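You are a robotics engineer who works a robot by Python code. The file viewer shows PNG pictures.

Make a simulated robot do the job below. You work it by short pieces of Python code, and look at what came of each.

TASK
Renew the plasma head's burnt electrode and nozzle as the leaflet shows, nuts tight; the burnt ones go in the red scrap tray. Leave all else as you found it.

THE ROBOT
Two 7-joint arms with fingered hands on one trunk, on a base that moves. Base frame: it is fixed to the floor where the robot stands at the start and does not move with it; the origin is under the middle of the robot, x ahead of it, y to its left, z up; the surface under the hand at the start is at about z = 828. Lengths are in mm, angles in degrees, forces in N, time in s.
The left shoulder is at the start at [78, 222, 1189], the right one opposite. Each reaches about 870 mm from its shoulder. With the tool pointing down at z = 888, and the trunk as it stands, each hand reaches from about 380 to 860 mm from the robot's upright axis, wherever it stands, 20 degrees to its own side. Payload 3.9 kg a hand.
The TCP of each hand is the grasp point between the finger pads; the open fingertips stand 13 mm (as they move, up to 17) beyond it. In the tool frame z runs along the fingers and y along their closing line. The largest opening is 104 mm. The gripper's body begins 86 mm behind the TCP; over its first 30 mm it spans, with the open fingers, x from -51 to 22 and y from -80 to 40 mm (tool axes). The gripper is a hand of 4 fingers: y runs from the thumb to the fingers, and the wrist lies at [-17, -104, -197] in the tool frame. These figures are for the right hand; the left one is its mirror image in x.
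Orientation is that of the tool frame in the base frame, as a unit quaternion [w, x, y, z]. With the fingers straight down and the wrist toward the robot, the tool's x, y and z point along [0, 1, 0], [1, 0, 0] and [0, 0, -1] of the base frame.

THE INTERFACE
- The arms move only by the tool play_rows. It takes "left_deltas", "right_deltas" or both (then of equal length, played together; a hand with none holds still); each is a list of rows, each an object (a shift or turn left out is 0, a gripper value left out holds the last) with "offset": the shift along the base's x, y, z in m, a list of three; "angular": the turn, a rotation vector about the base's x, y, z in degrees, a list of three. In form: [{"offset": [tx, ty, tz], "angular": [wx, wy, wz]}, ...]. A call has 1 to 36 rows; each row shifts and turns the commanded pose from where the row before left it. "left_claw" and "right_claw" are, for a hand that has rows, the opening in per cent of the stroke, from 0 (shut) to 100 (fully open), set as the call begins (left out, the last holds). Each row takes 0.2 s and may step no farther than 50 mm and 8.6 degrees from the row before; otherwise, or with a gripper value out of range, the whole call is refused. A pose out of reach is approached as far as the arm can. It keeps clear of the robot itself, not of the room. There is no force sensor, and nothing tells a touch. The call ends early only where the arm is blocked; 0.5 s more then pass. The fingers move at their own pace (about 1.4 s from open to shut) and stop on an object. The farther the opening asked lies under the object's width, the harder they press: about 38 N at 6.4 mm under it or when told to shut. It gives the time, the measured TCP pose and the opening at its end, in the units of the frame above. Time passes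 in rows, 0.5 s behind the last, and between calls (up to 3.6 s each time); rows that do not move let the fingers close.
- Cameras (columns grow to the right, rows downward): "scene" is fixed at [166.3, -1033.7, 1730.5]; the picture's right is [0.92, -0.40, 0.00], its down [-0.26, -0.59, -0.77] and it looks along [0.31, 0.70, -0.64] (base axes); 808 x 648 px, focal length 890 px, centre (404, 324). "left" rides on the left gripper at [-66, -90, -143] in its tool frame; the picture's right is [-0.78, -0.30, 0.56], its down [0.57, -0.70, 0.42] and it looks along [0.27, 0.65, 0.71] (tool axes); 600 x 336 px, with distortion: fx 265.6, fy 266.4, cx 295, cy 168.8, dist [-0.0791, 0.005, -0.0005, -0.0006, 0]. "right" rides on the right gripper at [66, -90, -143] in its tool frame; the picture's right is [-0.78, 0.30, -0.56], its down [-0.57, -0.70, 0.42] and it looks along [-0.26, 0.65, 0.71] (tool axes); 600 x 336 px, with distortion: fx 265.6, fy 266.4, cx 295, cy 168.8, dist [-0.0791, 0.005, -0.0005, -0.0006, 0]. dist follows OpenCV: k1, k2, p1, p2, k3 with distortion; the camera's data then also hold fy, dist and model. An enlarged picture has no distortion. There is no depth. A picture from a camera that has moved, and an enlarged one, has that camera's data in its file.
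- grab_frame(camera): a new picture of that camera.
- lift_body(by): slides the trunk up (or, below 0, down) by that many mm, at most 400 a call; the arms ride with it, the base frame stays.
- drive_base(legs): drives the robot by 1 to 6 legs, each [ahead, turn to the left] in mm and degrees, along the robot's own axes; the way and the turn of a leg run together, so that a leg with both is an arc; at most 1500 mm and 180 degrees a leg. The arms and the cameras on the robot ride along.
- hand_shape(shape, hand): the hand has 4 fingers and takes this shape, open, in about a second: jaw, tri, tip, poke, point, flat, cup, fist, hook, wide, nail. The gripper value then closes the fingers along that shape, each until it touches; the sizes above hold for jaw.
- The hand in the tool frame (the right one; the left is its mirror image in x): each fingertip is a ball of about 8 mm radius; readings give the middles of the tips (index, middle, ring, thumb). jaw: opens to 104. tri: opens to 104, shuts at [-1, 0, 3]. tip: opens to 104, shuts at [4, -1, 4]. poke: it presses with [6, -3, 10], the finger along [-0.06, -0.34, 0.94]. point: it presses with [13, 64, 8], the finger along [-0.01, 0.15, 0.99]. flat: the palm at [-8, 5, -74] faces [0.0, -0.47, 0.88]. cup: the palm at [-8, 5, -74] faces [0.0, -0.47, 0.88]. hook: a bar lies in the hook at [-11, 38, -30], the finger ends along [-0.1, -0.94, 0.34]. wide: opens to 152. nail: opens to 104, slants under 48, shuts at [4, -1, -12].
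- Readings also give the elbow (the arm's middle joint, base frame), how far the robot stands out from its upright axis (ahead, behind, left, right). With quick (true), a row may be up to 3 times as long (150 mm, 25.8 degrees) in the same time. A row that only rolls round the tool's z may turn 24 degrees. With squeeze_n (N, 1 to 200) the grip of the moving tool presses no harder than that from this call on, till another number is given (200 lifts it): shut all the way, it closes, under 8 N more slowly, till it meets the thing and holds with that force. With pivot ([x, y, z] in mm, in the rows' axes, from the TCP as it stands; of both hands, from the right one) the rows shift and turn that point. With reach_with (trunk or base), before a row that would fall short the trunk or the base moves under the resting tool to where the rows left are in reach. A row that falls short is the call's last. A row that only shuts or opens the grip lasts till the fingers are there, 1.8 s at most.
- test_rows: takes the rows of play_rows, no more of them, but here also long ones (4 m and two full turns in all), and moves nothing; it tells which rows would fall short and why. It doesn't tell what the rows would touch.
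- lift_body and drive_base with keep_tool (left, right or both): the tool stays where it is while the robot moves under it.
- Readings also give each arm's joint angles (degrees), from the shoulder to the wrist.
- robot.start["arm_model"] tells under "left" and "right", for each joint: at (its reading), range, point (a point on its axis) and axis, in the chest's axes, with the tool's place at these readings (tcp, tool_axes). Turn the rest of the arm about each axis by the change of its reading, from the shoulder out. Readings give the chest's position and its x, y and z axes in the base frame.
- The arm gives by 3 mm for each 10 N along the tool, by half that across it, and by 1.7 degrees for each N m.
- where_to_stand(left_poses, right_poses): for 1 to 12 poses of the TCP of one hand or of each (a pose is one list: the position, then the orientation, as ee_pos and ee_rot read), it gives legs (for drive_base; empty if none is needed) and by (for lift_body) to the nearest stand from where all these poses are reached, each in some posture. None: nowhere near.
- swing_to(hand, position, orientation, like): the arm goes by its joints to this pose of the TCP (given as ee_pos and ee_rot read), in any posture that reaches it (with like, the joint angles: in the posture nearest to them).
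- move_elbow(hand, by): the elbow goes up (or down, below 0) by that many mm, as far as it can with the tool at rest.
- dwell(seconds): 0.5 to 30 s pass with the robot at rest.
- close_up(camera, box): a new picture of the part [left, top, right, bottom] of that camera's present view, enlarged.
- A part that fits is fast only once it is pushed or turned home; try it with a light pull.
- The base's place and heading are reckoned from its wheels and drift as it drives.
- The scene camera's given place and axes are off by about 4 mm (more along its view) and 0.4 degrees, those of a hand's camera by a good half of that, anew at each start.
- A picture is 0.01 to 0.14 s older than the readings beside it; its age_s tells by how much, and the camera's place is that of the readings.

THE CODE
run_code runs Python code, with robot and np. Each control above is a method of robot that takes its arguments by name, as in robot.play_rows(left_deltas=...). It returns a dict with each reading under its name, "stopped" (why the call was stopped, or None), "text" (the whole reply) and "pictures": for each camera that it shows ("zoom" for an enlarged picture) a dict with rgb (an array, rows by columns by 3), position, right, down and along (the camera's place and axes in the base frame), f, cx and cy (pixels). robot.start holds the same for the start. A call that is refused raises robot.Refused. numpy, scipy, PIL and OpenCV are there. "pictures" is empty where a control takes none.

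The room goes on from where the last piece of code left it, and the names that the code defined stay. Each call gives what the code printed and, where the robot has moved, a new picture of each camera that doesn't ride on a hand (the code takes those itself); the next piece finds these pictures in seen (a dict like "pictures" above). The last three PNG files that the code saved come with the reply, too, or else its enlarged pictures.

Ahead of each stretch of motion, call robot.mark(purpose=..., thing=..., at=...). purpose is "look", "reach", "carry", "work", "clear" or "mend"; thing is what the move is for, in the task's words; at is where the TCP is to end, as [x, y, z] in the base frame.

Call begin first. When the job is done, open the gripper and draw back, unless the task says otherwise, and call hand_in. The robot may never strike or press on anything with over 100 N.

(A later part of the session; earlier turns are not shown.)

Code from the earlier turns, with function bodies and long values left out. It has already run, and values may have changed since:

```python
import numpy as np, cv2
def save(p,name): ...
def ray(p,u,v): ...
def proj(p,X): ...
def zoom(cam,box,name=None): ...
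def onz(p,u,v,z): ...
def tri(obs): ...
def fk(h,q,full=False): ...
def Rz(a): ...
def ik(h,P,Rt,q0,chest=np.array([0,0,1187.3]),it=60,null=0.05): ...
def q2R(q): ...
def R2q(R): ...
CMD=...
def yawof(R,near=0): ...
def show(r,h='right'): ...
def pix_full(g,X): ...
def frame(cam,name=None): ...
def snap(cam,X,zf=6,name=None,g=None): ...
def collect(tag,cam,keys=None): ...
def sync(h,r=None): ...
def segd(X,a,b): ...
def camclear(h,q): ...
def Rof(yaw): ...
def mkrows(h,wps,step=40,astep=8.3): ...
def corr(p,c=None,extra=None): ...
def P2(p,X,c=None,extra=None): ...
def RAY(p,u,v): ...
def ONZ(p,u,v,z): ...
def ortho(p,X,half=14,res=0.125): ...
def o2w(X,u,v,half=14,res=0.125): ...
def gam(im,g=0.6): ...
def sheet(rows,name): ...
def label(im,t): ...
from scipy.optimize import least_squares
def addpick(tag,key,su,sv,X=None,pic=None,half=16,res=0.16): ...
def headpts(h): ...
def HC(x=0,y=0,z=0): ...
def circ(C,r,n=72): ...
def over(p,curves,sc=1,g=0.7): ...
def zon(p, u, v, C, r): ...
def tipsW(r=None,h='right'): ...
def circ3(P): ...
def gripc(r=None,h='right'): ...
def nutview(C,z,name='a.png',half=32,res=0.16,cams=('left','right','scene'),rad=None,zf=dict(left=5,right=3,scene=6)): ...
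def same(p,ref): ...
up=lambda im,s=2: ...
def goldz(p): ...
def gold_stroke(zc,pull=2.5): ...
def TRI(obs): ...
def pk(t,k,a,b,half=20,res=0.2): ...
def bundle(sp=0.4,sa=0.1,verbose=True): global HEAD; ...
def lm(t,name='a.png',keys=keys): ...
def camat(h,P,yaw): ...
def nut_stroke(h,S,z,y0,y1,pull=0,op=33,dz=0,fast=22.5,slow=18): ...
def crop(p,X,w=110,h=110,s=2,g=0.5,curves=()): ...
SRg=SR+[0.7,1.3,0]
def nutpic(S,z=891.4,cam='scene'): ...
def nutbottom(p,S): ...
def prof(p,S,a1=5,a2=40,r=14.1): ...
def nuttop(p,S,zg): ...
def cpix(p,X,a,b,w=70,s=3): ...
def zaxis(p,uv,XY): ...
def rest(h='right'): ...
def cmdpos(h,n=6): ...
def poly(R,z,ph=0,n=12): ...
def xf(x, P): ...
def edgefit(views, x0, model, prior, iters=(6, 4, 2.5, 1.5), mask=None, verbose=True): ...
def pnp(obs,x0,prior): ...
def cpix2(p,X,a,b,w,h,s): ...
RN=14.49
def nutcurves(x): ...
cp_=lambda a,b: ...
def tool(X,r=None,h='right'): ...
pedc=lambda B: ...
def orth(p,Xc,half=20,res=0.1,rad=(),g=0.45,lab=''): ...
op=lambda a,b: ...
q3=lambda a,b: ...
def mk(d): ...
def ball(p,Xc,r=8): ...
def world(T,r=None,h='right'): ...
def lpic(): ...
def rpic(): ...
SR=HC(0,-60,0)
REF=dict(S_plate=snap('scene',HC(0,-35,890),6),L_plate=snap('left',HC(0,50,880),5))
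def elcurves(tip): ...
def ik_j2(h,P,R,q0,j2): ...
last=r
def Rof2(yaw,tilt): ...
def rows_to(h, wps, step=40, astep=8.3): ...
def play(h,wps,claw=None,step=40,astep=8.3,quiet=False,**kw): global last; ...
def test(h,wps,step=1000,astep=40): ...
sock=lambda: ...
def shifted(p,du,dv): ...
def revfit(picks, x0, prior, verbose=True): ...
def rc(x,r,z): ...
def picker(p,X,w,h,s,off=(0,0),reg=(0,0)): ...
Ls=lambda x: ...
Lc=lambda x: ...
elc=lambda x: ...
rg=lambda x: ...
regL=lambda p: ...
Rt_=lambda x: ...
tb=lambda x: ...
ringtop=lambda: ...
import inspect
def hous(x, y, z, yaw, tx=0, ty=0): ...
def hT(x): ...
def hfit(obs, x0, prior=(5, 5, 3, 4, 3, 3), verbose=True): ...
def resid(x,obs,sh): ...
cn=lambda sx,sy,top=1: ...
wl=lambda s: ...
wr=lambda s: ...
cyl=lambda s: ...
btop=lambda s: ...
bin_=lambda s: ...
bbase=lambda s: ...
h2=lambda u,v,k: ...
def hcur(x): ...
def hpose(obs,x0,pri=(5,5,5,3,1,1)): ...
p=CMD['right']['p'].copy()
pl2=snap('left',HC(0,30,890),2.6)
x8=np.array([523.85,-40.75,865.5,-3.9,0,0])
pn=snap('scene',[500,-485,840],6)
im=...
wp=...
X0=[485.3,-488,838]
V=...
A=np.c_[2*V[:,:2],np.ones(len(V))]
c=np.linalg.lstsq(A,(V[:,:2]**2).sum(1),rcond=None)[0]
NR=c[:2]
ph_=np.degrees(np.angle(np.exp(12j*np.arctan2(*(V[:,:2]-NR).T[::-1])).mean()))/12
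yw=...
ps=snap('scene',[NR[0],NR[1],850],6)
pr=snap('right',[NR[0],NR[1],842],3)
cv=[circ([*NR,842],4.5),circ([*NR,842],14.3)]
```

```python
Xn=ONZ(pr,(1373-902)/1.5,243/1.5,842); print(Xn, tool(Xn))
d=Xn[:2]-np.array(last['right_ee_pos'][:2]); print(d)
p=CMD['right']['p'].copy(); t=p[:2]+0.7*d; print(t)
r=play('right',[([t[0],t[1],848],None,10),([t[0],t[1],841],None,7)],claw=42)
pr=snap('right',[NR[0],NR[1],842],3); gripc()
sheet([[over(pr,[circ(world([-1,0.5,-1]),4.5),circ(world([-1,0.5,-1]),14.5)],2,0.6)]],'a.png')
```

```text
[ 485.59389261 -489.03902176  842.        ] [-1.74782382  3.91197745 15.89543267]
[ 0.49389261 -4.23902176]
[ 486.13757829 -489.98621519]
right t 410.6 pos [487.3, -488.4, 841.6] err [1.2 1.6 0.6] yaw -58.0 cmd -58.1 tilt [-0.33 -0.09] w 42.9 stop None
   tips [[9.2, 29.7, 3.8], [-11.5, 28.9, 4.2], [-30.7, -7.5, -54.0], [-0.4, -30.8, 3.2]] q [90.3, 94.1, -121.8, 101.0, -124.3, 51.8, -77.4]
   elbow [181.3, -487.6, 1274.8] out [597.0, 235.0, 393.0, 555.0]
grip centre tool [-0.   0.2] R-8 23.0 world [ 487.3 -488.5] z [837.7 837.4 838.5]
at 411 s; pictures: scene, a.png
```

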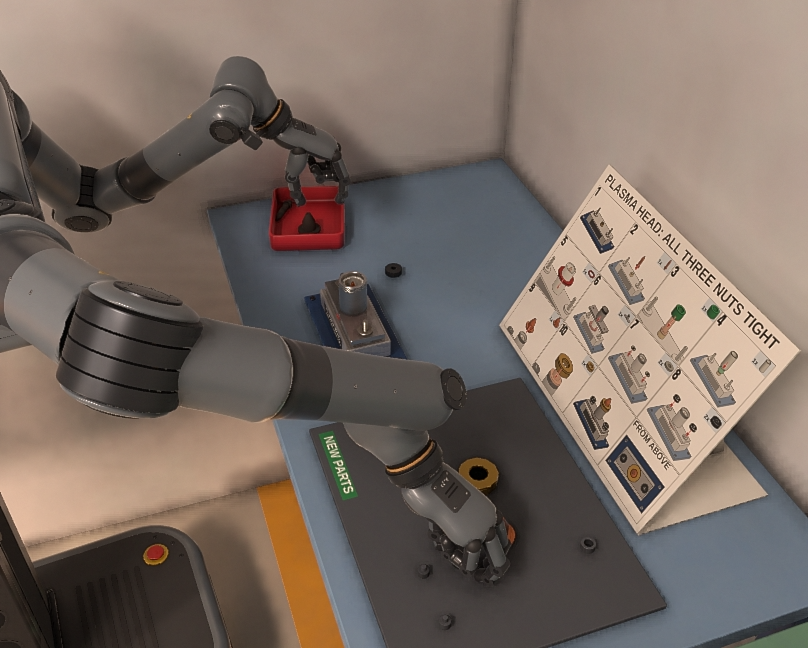

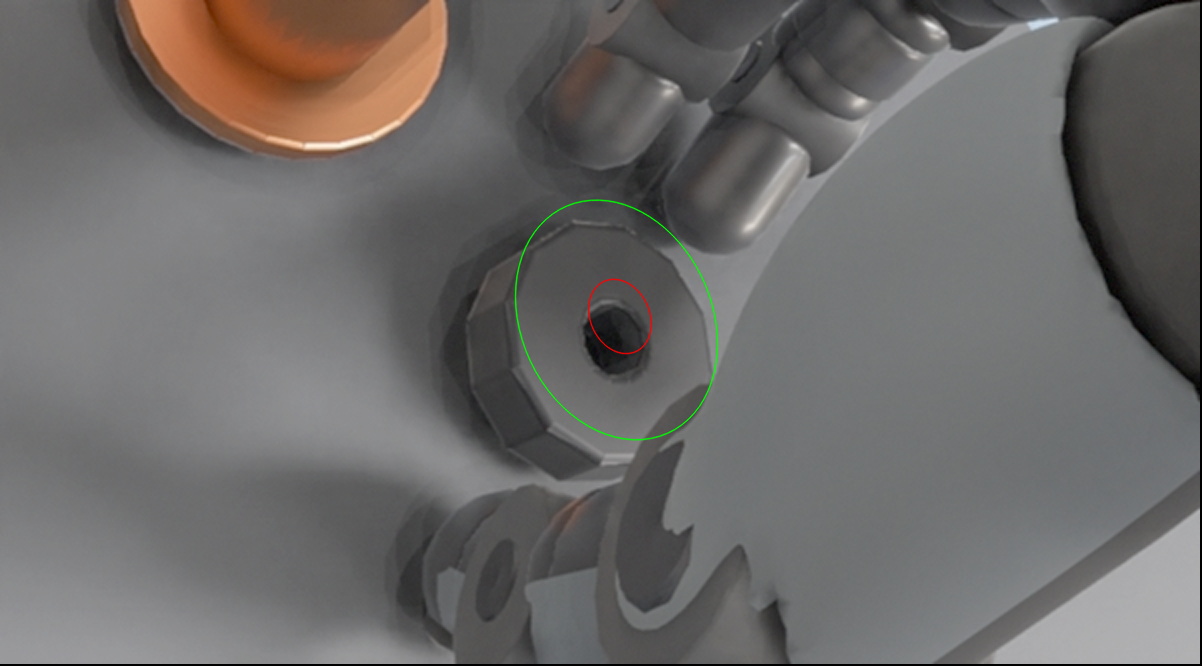

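```python
p=CMD['right']['p'].copy(); e=CMD['right']['R'][:,1]*-1.5; e[2]=0
r=play('right',[(p+e,None),(None,None),(None,None)],claw=0,squeeze_n=20); gripc()
robot.mark(purpose='carry',thing='right thumb nut',at=[SR[0],SR[1],896])
p=CMD['right']['p'].copy()
r=play('right',[(p+[0,0,8],None,8),(p+[0,0,30],None,22)]); gripc()
pr=snap('right',world([0,0,3]),4); ps=snap('scene',world([0,0,3]),6)
sheet([[over(pr,[circ(world([-1,0.5,-1]),4.5),circ(world([-1,0.5,-1]),14.5)],2,0.6)]],'a.png')
```

```text
right t 411.6 pos [484.8, -488.3, 842.9] err [-0.5  0.4  1.9] yaw -58.0 cmd -58.1 tilt [-0.33 -0.09] w 21.0 stop None
   tips [[7.9, 19.6, 3.3], [-11.1, 16.4, 4.8], [-30.7, -7.5, -54.0], [-0.3, -22.1, 3.1]] q [90.4, 94.3, -121.8, 101.3, -124.3, 52.0, -77.4]
   elbow [179.4, -483.7, 1273.6] out [597.0, 235.0, 393.0, 555.0]
grip centre tool [ 1.6 -0.8] R-8 13.4 world [ 485.7 -486.8] z [839.5 838.1 839.8]
right t 412.5 pos [486.6, -489.4, 871.4] err [ 1.3 -0.7  0.4] yaw -58.0 cmd -58.1 tilt [-0.33 -0.09] w 19.0 stop None
   tips [[8.4, 18.5, 3.8], [-10.8, 15.0, 3.7], [-29.8, -6.5, -60.0], [-0.1, -20.5, 3.4]] q [93.3, 98.5, -120.2, 103.5, -122.1, 55.0, -82.3]
   elbow [162.0, -489.3, 1281.1] out [597.0, 235.0, 393.0, 558.0]
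grip centre tool [ 1.9 -0.5] R-8 12.1 world [ 488.  -487.9] z [867.5 867.7 868. ]
at 412 s; pictures: scene, a.png
```

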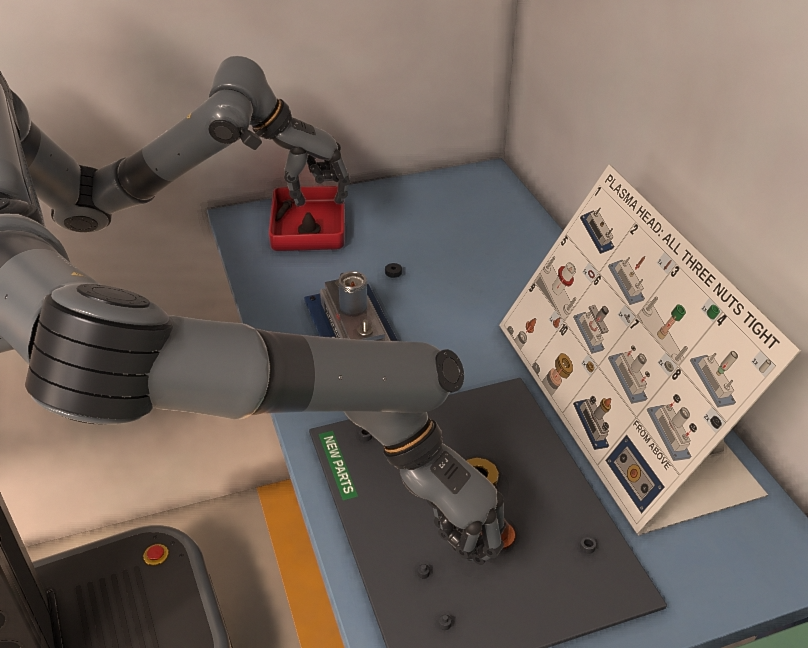

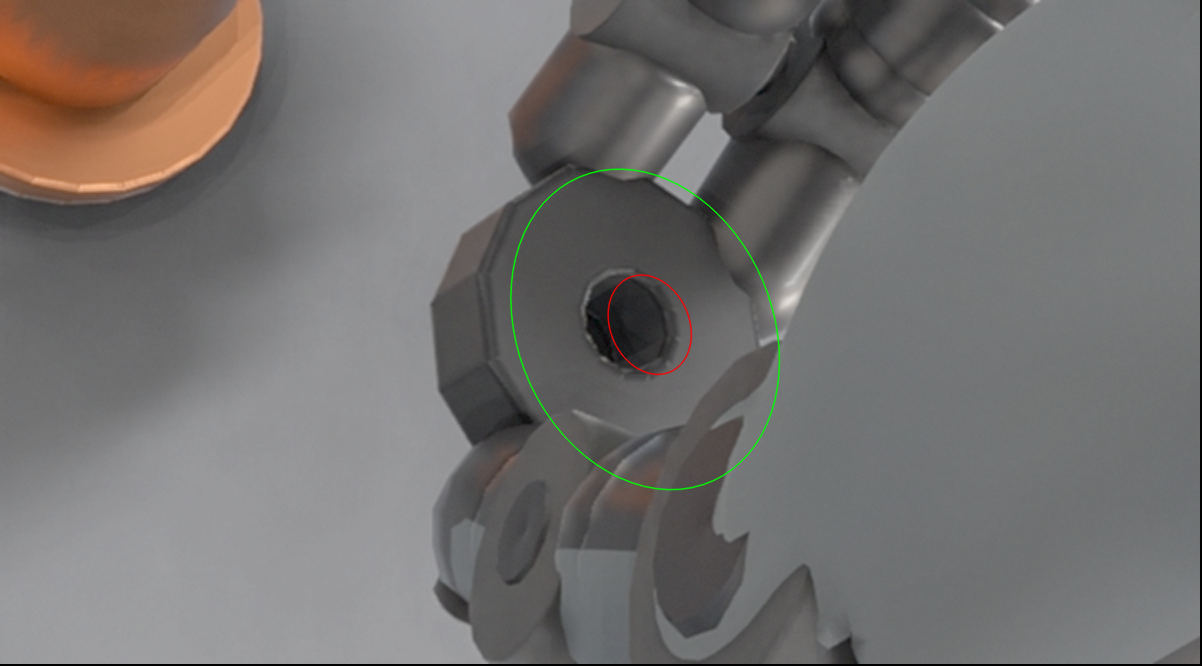

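```python
p=CMD['right']['p'].copy()
wp=[([490,-440,900],-52,40),([505,-260,930],-20,46),([SR[0]+1,SR[1]-28,930],18,30),([SR[0]+1.5,SR[1]+0.3,921],33,16),([SR[0]+1.5,SR[1]+0.3,913],None,8)]
r=play('right',wp); gripc()
pr=snap('right',world([0,0,10]),4); ps=snap('scene',[SR[0],SR[1],900],6); pl=snap('left',[SR[0],SR[1],900],4)
st=[circ([*SR[:2],894.7],2.8),circ([*SR[:2],877.4],11.5),circ([*SR[:2],914],4.5),circ([*SR[:2],914],14.5)]
sheet([[over(pr,st,2,0.6)],[over(pl,st,2,0.6)]],'a.png'); sheet([[crop(ps,[SR[0],SR[1],900],150,150,4,0.5,st)]],'b.png')
```

```text
right t 415.8 pos [521.4, -100.7, 912.9] err [ 1.1 -0.5 -0.1] yaw 33.4 cmd 33.0 tilt [0.05 0.1 ] w 19.0 stop None
   tips [[8.4, 18.5, 3.8], [-10.8, 15.0, 3.7], [-29.6, -4.3, -63.4], [0.0, -18.7, 2.5]] q [99.4, 70.2, -111.7, 110.2, -103.1, 27.5, -143.0]
   elbow [283.6, -413.2, 1294.6] out [597.0, 235.0, 393.0, 495.0]
grip centre tool [1.8 0.4] R-8 11.2 world [520.8 -99. ] z [909.1 909.2 910.4]
Traceback (most recent call last):
  File "code139", line 6, in <module>
    sheet([[over(pr,st,2,0.6)],[over(pl,st,2,0.6)]],'a.png'); sheet([[crop(ps,[SR[0],SR[1],900],150,150,4,0.5,st)]],'b.png')
                                ~~~~^^^^^^^^^^^^^
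  File "code16", line 6, in over
    im=gam(p['rgb'],g)
           ~^^^^^^^
TypeError: 'NoneType' object is not subscriptable
at 416 s; pictures: scene, 1049_zoom.png, 1051_zoom.png
```

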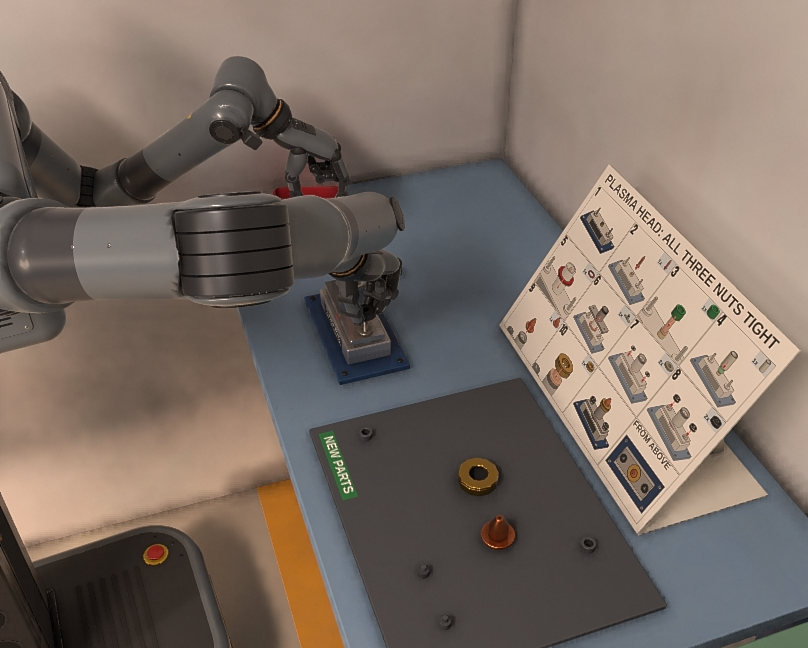

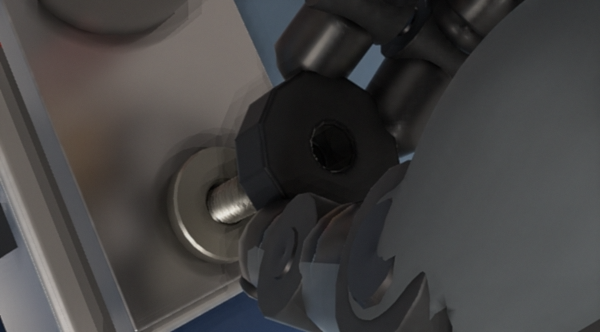

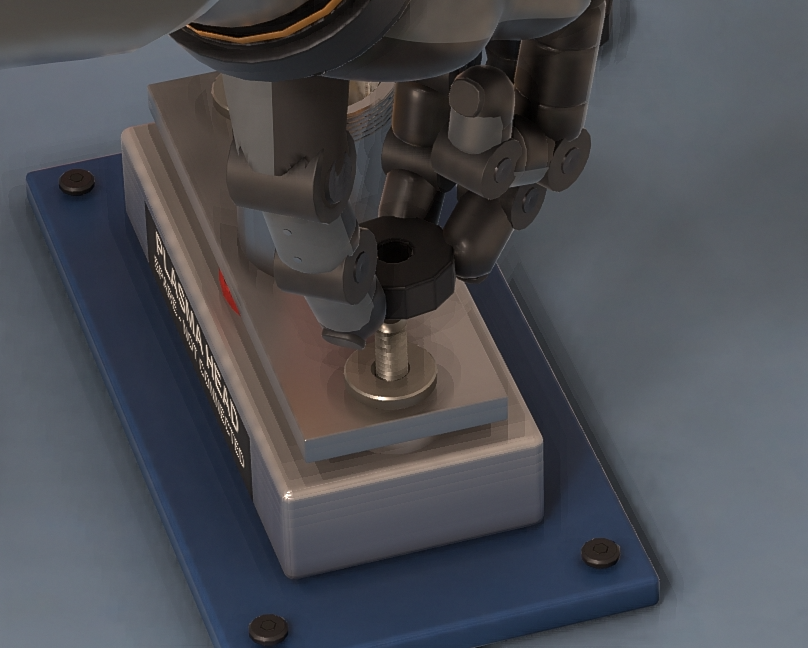

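```python
st=[circ([*SR[:2],894.7],2.8),circ([*SR[:2],877.4],11.5),circ([*SR[:2],914],4.5),circ([*SR[:2],914],14.5),circ([*SR[:2],877.4],4)]
sheet([[over(pr,st,3,0.4)]],'a.png'); sheet([[crop(ps,[SR[0],SR[1],900],120,120,6,0.4,st)]],'b.png')
```

```text
at 416 s; pictures: a.png, b.png
```

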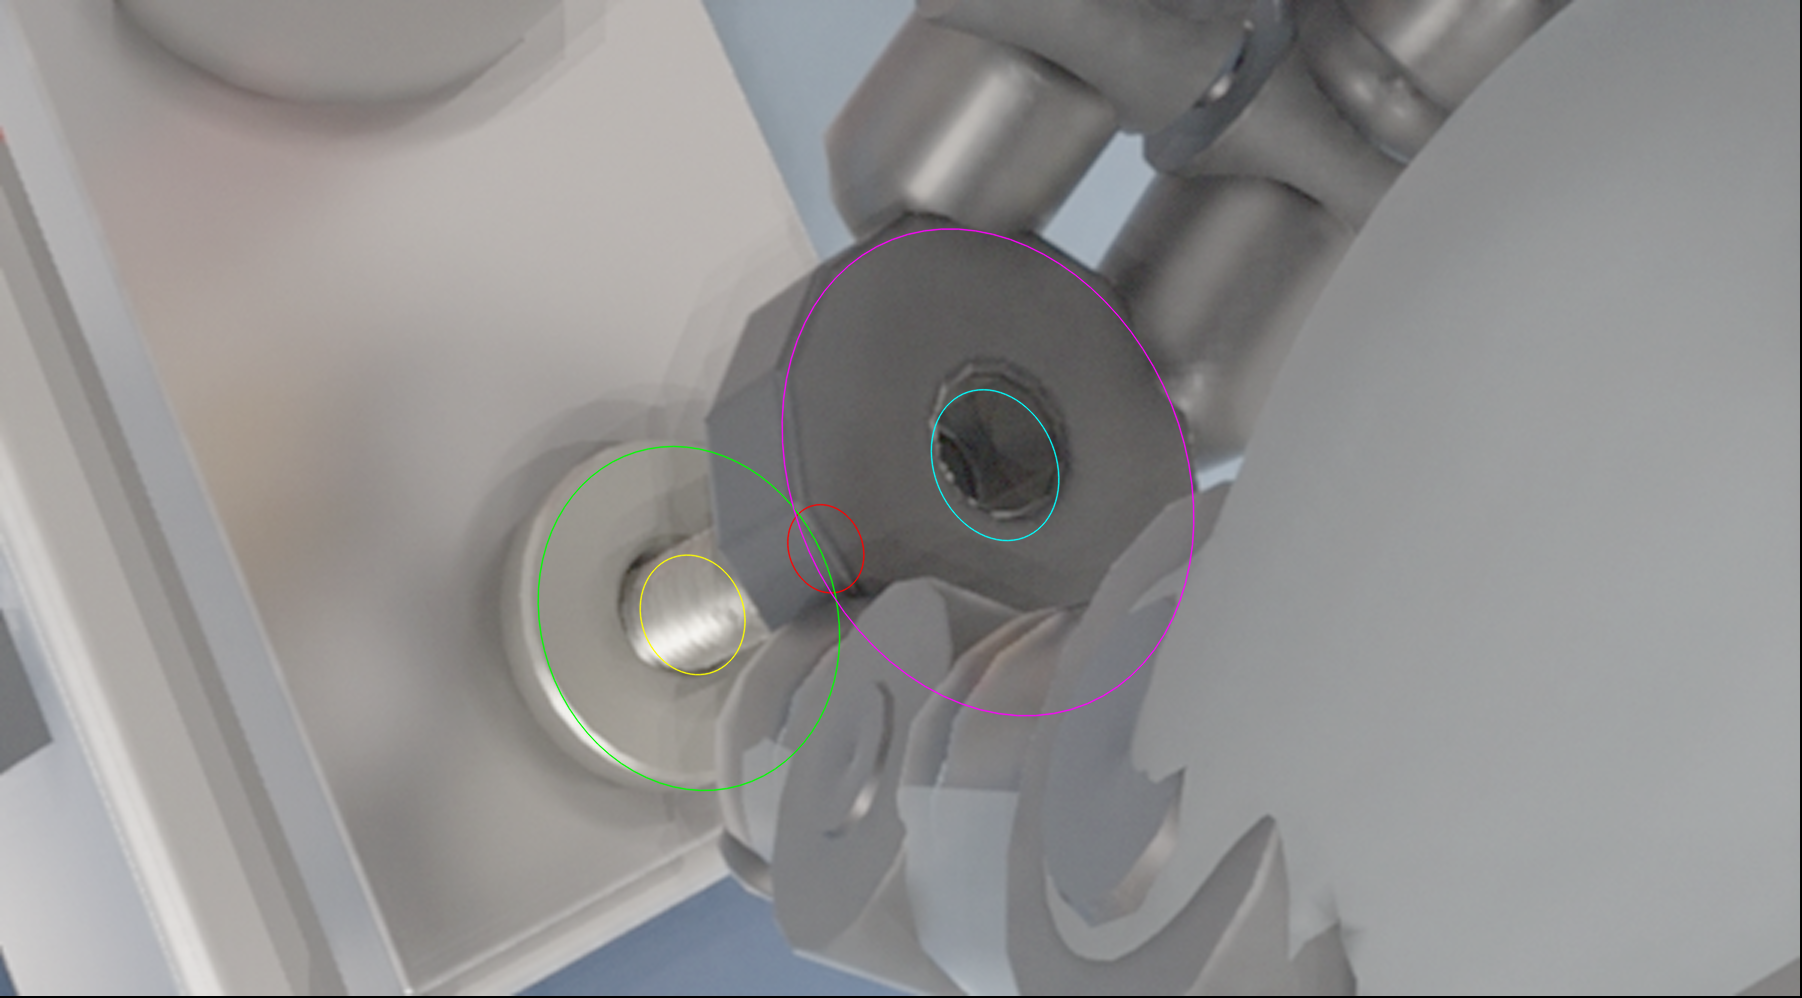

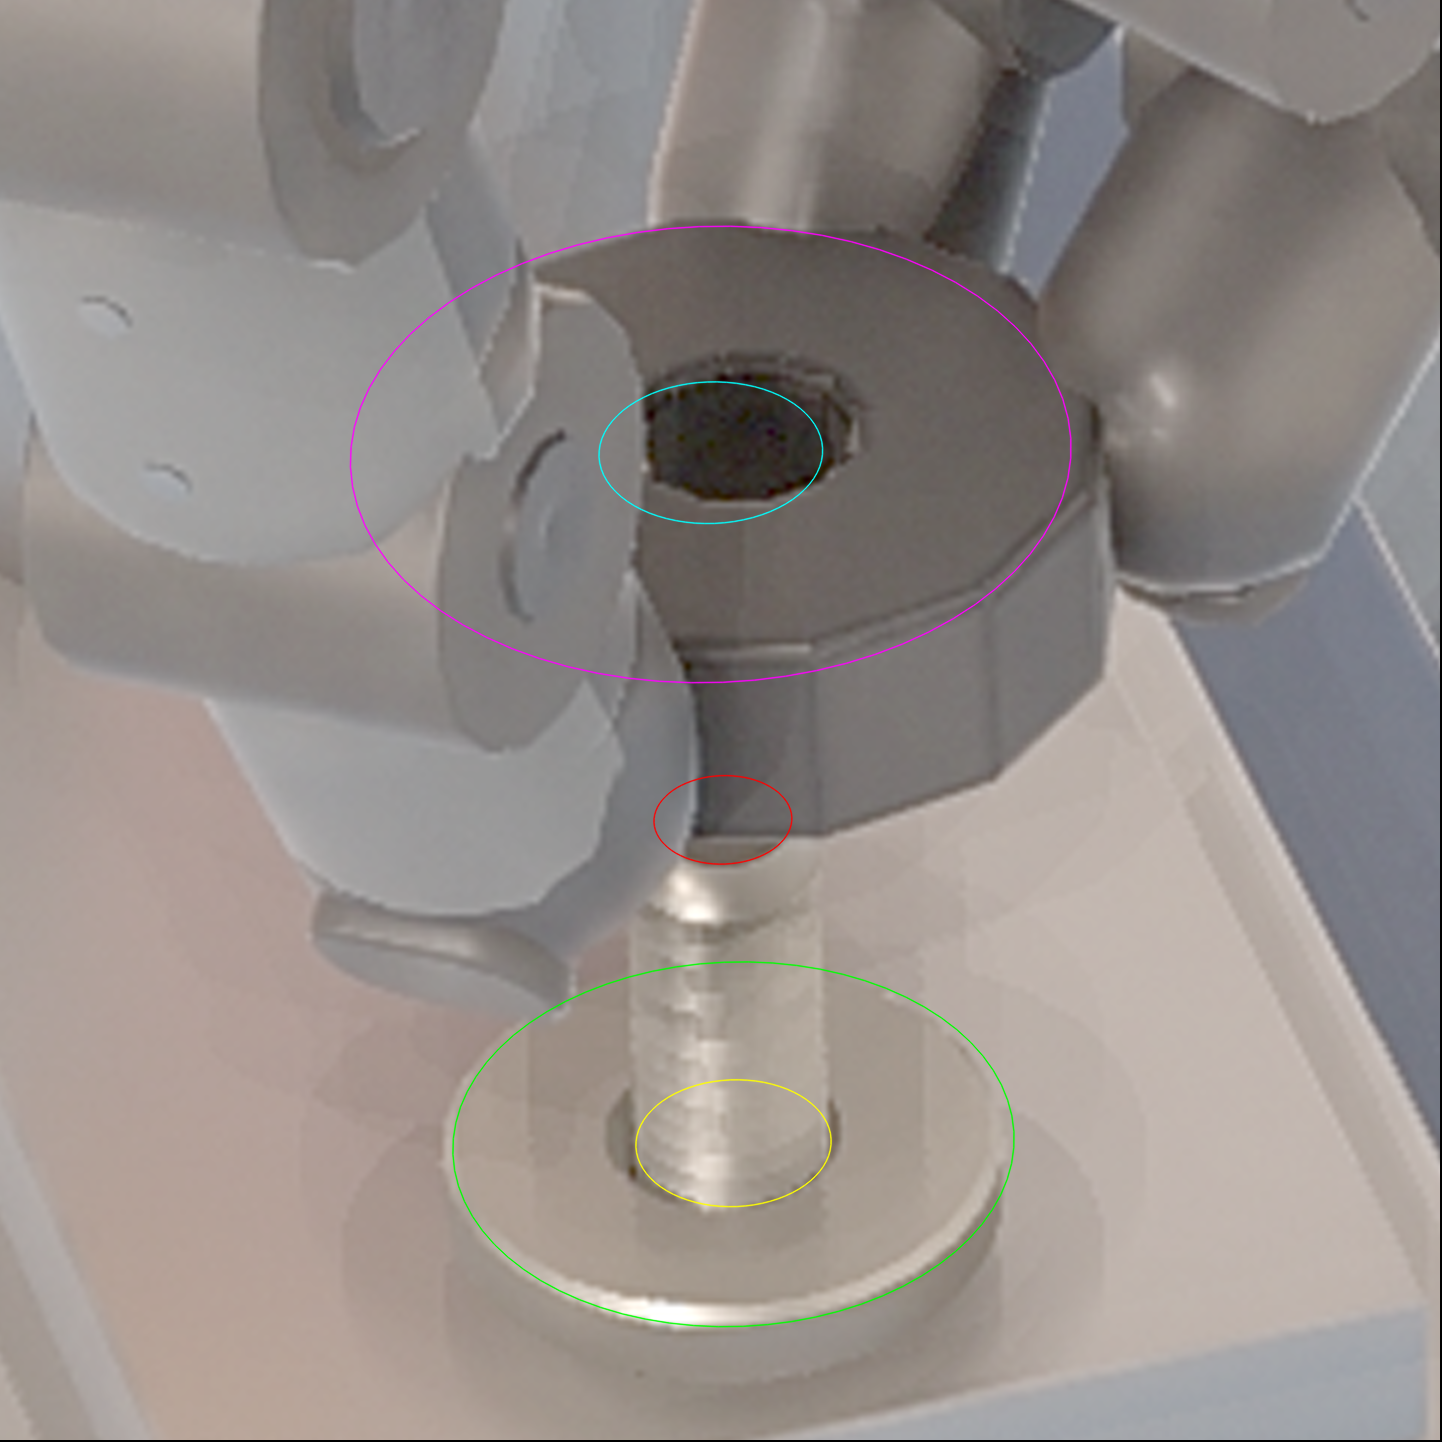

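```python
def nfit(obs,x0,pri=(5,5,3,20,8,8),RN=14.8):
    # obs: (pic,uv,kind) kind: 'c' bore centre, 't' top corner, 'b' bottom corner
    rays=[RAY(p,*uv) for p,uv,k in obs]; best=None
    for ph0 in (0,10,20):
        x0=np.array(x0,float); x0[3]=ph0
        def f(x):
            r=[]
            for (o,d),(p,uv,k) in zip(rays,obs):
                P=xf(x,[[0,0,-0.2]]) if k=='c' else xf(x,poly(RN,-0.5 if k=='t' else -9.6))
                e=np.cross(d,P-o); r+=list(e[np.argmin((e**2).sum(1))])
            return np.r_[np.array(r)/0.15,(x-x0)/pri]
        s=least_squares(f,x0,loss='soft_l1')
        if best is None or s.cost<best.cost: best=s
    s=best; sd=np.sqrt(np.diag(np.linalg.inv(s.jac.T@s.jac))); x=s.x
    print('nut',x.round(2).tolist(),'sd',sd.round(2).tolist(),'rms',(np.std(s.fun[:-6])*0.15).round(2),'\n boss bottom',xf(x,[[0,0,-14]])[0].round(2)); return x
qR=shifted(pr,-11/3,-6/3); X0=[SR[0],SR[1],900]; cs=lambda u,v:cpix2(ps,X0,u,v,120,120,6)
obs=[(ps,cs(743,432),'c')]+[(ps,cs(*q),'t') for q in [(812,662),(991,597),(1104,488),(1030,288)]]+[(ps,cs(*q),'b') for q in [(823,836),(994,779),(1104,680)]]
obs+=[(qR,h2(998,441,3),'c')]+[(qR,h2(*q,3),'t') for q in [(910,211),(819,266),(779,368),(797,503),(856,597),(1035,232)]]+[(qR,h2(*q,3),'b') for q in [(750,312),(706,420),(718,551),(772,630)]]
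xn=nfit(obs,[SR[0],SR[1],914,0,0,0]); print(SR, tool(xn[:3]))
```

```text
nut [520.59, -99.98, 914.16, 17.77, -2.79, -1.4] sd [0.07, 0.07, 0.1, 0.35, 0.53, 0.41] rms 0.39 
 boss bottom [ 520.93 -100.66  900.18]
[ 518.82197703 -100.48014344    0.        ] [ 1.05064566 -0.27903162 -1.25571776]
at 416 s; pictures: none, as the robot has not moved
```

```python
nc=lambda x:[xf(x,poly(14.8,-0.5)),xf(x,poly(14.8,-9.6)),xf(x,poly(4.9,0))]
sheet([[over(qR,nc(xn),3,0.4)[100:800,500:1300],crop(ps,X0,120,120,6,0.4,nc(xn))[150:900,400:1200]]],'a.png')
```

```text
at 416 s; pictures: a.png
```

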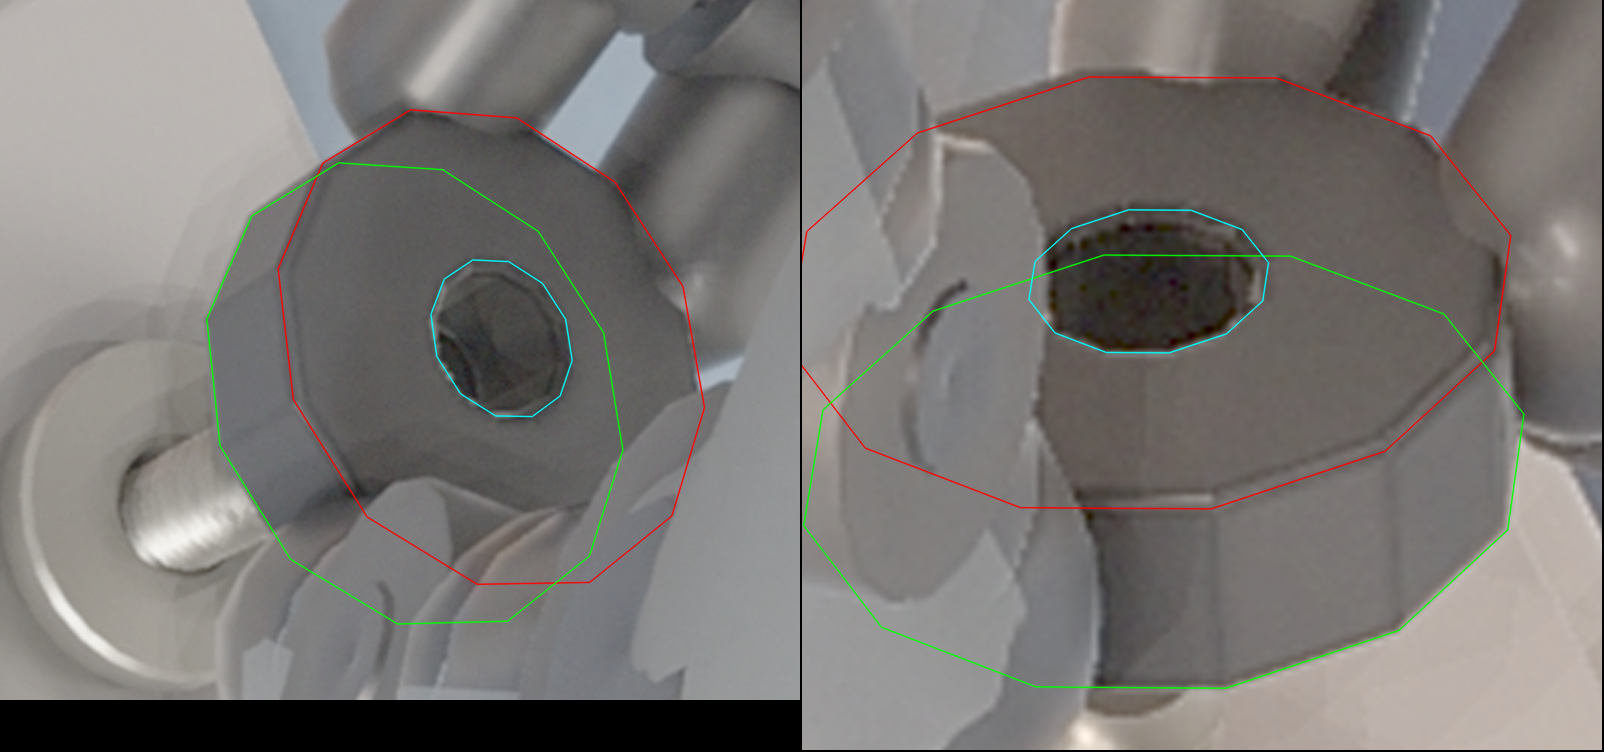

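```python
p=CMD['right']['p'].copy()
r=play('right',[(p+[-2.0,0,-2],None),(p+[-2.0,0,-4.6],None)]); gripc()
pr=snap('right',world([0,0,10]),4); ps=snap('scene',[SR[0],SR[1],900],6)
x=xn+[-2.0,0,-4.6,0,0,0]
sheet([[over(pr,nc(x)+[circ([*SR[:2],877.4],4),circ([*SR[:2],877.4],11.5)],3,0.4)[100:900,450:1300],crop(ps,X0,120,120,6,0.4,nc(x))[250:1250,400:1200]]],'a.png')
```

```text
right t 416.4 pos [518.7, -101.5, 909.1] err [ 0.4 -1.3  0.7] yaw 33.3 cmd 33.0 tilt [-0.05  0.16] w 18.7 stop None
   tips [[8.4, 18.5, 3.8], [-11.6, 16.1, 4.7], [-30.9, -4.4, -63.5], [0.0, -18.7, 2.5]] q [98.9, 70.1, -111.7, 110.6, -104.6, 27.4, -141.6]
   elbow [287.3, -416.6, 1292.7] out [597.0, 235.0, 393.0, 495.0]
grip centre tool [0.4 0.8] R-8 11.5 world [ 519.1 -100.7] z [905.3 904.4 906.6]
at 416 s; pictures: scene, a.png
```

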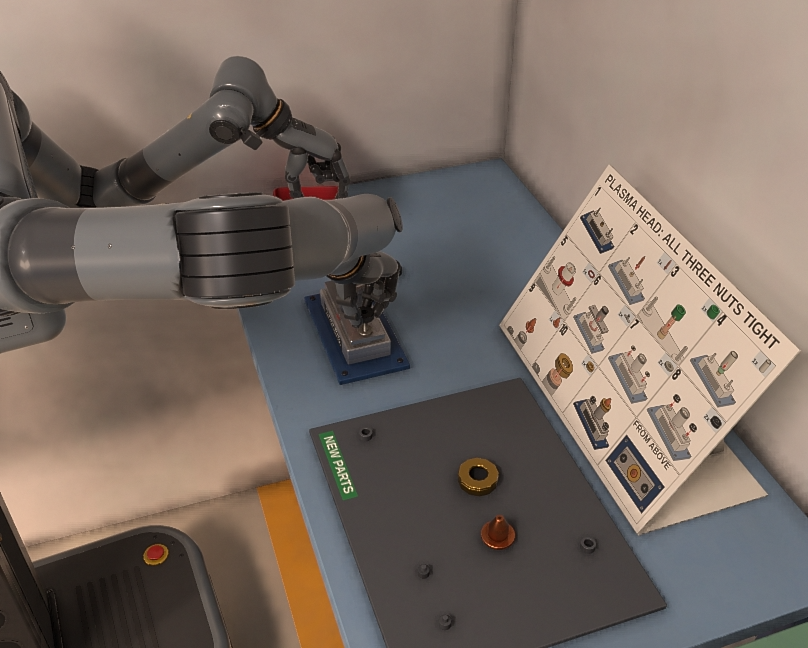

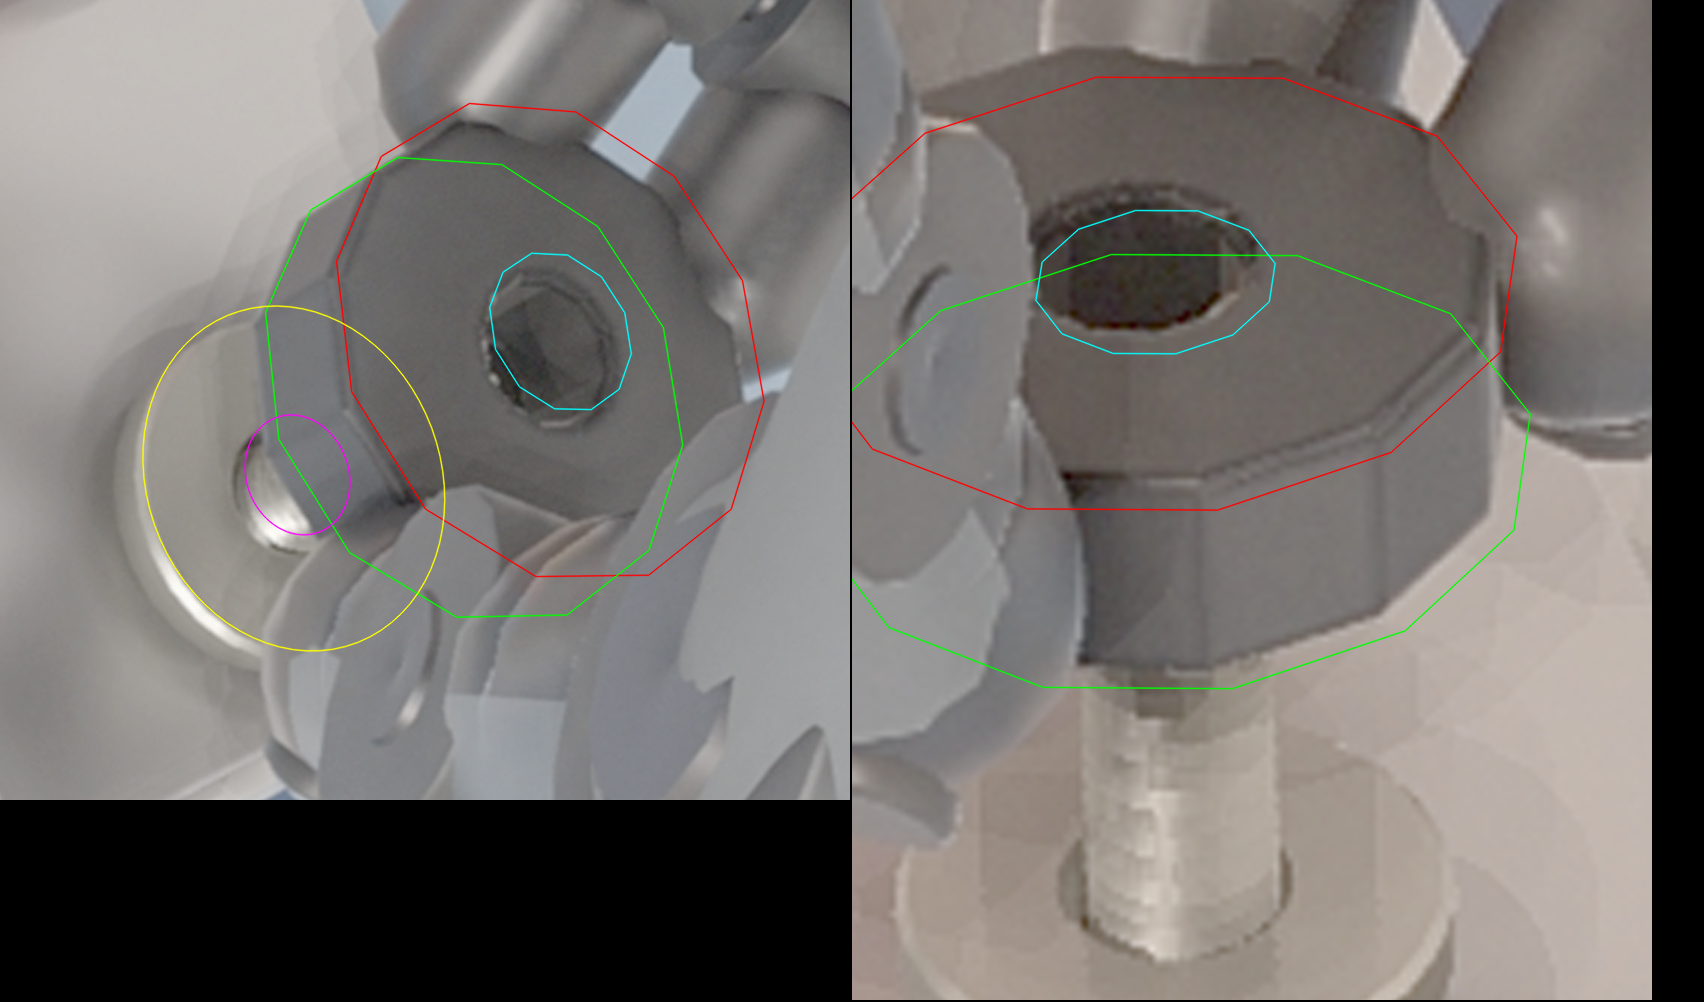

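```python
p=CMD['right']['p'].copy()
r=play('right',[(p+[0.6,0,-1.5],None),(p+[0.6,0,-6],None,1.6),(p+[0.6,0,-14.5],None,2.9)]); gripc()
pr=snap('right',world([0,0,10]),4); ps=snap('scene',[SR[0],SR[1],895],6)
x=np.array([SR[0],SR[1],896.5,xn[3],0,0])
sheet([[over(pr,nc(x),3,0.4)[100:900,450:1300],crop(ps,[SR[0],SR[1],890],120,120,6,0.4,nc(x))[250:1250,300:1200]]],'a.png'); print(nuttop(ps,SR,896.5))
```

```text
right t 418.1 pos [519.6, -101.0, 895.1] err [ 0.7 -0.8  1.2] yaw 33.3 cmd 33.0 tilt [-0.05  0.16] w 18.4 stop None
   tips [[8.4, 18.5, 3.8], [-11.0, 15.1, 4.1], [-30.9, -4.4, -63.5], [-0.3, -20.1, 3.3]] q [97.3, 68.8, -111.6, 109.4, -107.0, 26.5, -139.8]
   elbow [294.5, -411.4, 1286.2] out [596.0, 235.0, 393.0, 493.0]
grip centre tool [ 1.7 -0.3] R-8 11.9 world [518.4 -99.7] z [891.3 891.  891.8]
896.4
at 418 s; pictures: scene, a.png
```

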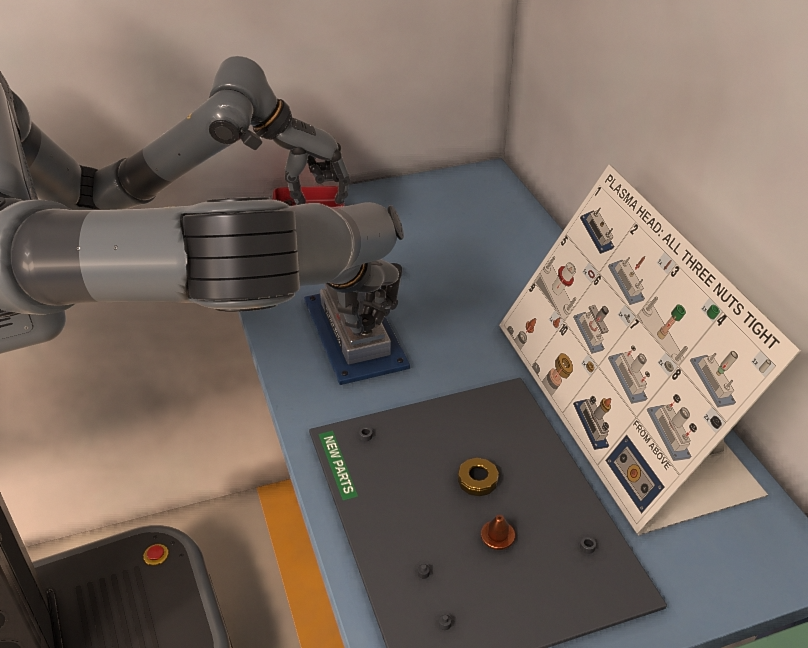

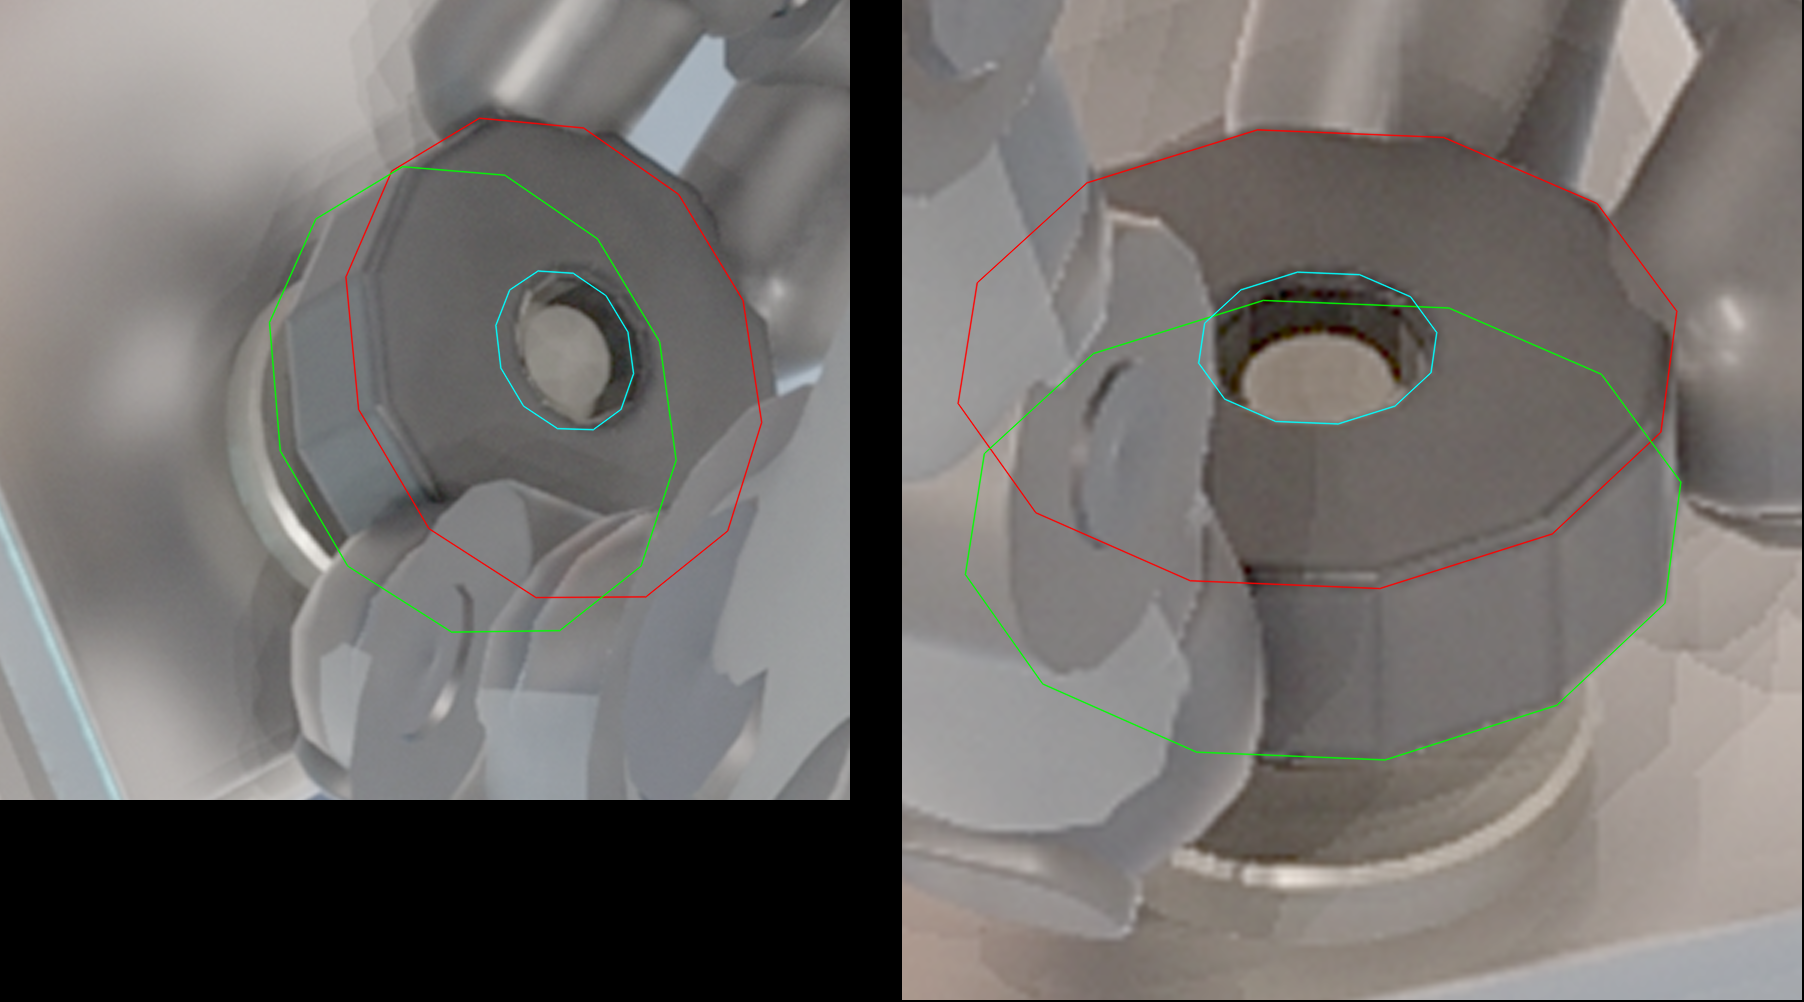

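```python
def tstroke(h,S,z,y0,y1,push=0.8,op=33,slow=20.5,sq=None):
    # open, roll back to y0 (coming up to z), shut, turn clockwise to y1 with a light push
    P=np.array([S[0],S[1],z]); w=[(None,None)]
    if np.linalg.norm(P-CMD[h]['p'])>0.05: w.append((P,CMD[h]['yaw']+8))
    w.append((None,y0,40,22.5))
    play(h,w,claw=op,quiet=True)
    w=[(None,None)]
    if push: w+=[(P-[0,0,push],y0-8)]
    w+=[(None,y1,40,slow)]
    kw={} if sq is None else {'squeeze_n':sq}
    r=play(h,w,claw=0,quiet=True,**kw)
    print('t',r['t'],'err',(np.array(r[h+'_ee_pos'])-CMD[h]['p']).round(1),'yaw %.1f'%yawof(q2R(r[h+'_ee_rot']),y1),'w',r[h+'_grip_width'],end=' '); gripc(r,h)
    return r
robot.mark(purpose='work',thing='right thumb nut',at=[SRg[0],SRg[1],890])
p=CMD['right']['p'].copy()
r=play('right',[([SRg[0],SRg[1]-0.5,p[2]-0.6],25),(None,-57,40,17)]); gripc()
NP=[]
def look(S,zg,cam='scene'):
    ps=snap(cam,[S[0],S[1],890],6); NP.append(ps); return nuttop(ps,S,zg)
print(look(SR,896))
for i in range(3):
    tstroke('right',SRg,894.4-0.3*i,33,-57); print(look(SR,895.5))
x=np.array([SR[0],SR[1],896.5,xn[3],0,0])
sheet([[crop(q,[SR[0],SR[1],890],100,100,3,0.4,nc(x)[:1]) for q in NP[:2]],[crop(q,[SR[0],SR[1],890],100,100,3,0.4,nc(x)[:1]) for q in NP[2:]]],'a.png')
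```

```text
right t 419.7 pos [519.1, -101.0, 895.0] err [-0.3 -1.5  1.7] yaw -57.1 cmd -57.0 tilt [0.33 0.1 ] w 18.4 stop None
   tips [[8.0, 17.3, 3.1], [-11.0, 15.1, 4.1], [-30.9, -4.4, -63.5], [-0.7, -19.8, 1.7]] q [92.6, 44.4, -97.3, 98.1, -111.7, 91.2, -48.0]
   elbow [361.9, -315.2, 1247.1] out [596.0, 235.0, 393.0, 390.0]
grip centre tool [ 0.4 -0.5] R-8 11.3 world [ 519.2 -100.3] z [892.  890.9 893.3]
898.0
t 424.2 err [ 0.6 -3.2  2.3] yaw -56.9 w 17.2 grip centre tool [-0.8 -2.5] R-8 11.2 world [ 517.9 -100.6] z [892.2 892.2 893.3]
897.3
t 429.8 err [ 0.7 -3.4  0.2] yaw -57.0 w 18.9 grip centre tool [-1.  -2.7] R-8 12.0 world [ 517.8 -100.6] z [889.6 890.4 892.1]
897.9
t 434.6 err [-1.9 -2.   0.1] yaw -57.1 w 19.4 grip centre tool [-0.2 -0.2] R-8 11.5 world [ 517.2 -100.9] z [889.8 889.7 889.8]
896.6
at 435 s; pictures: scene, a.png
```

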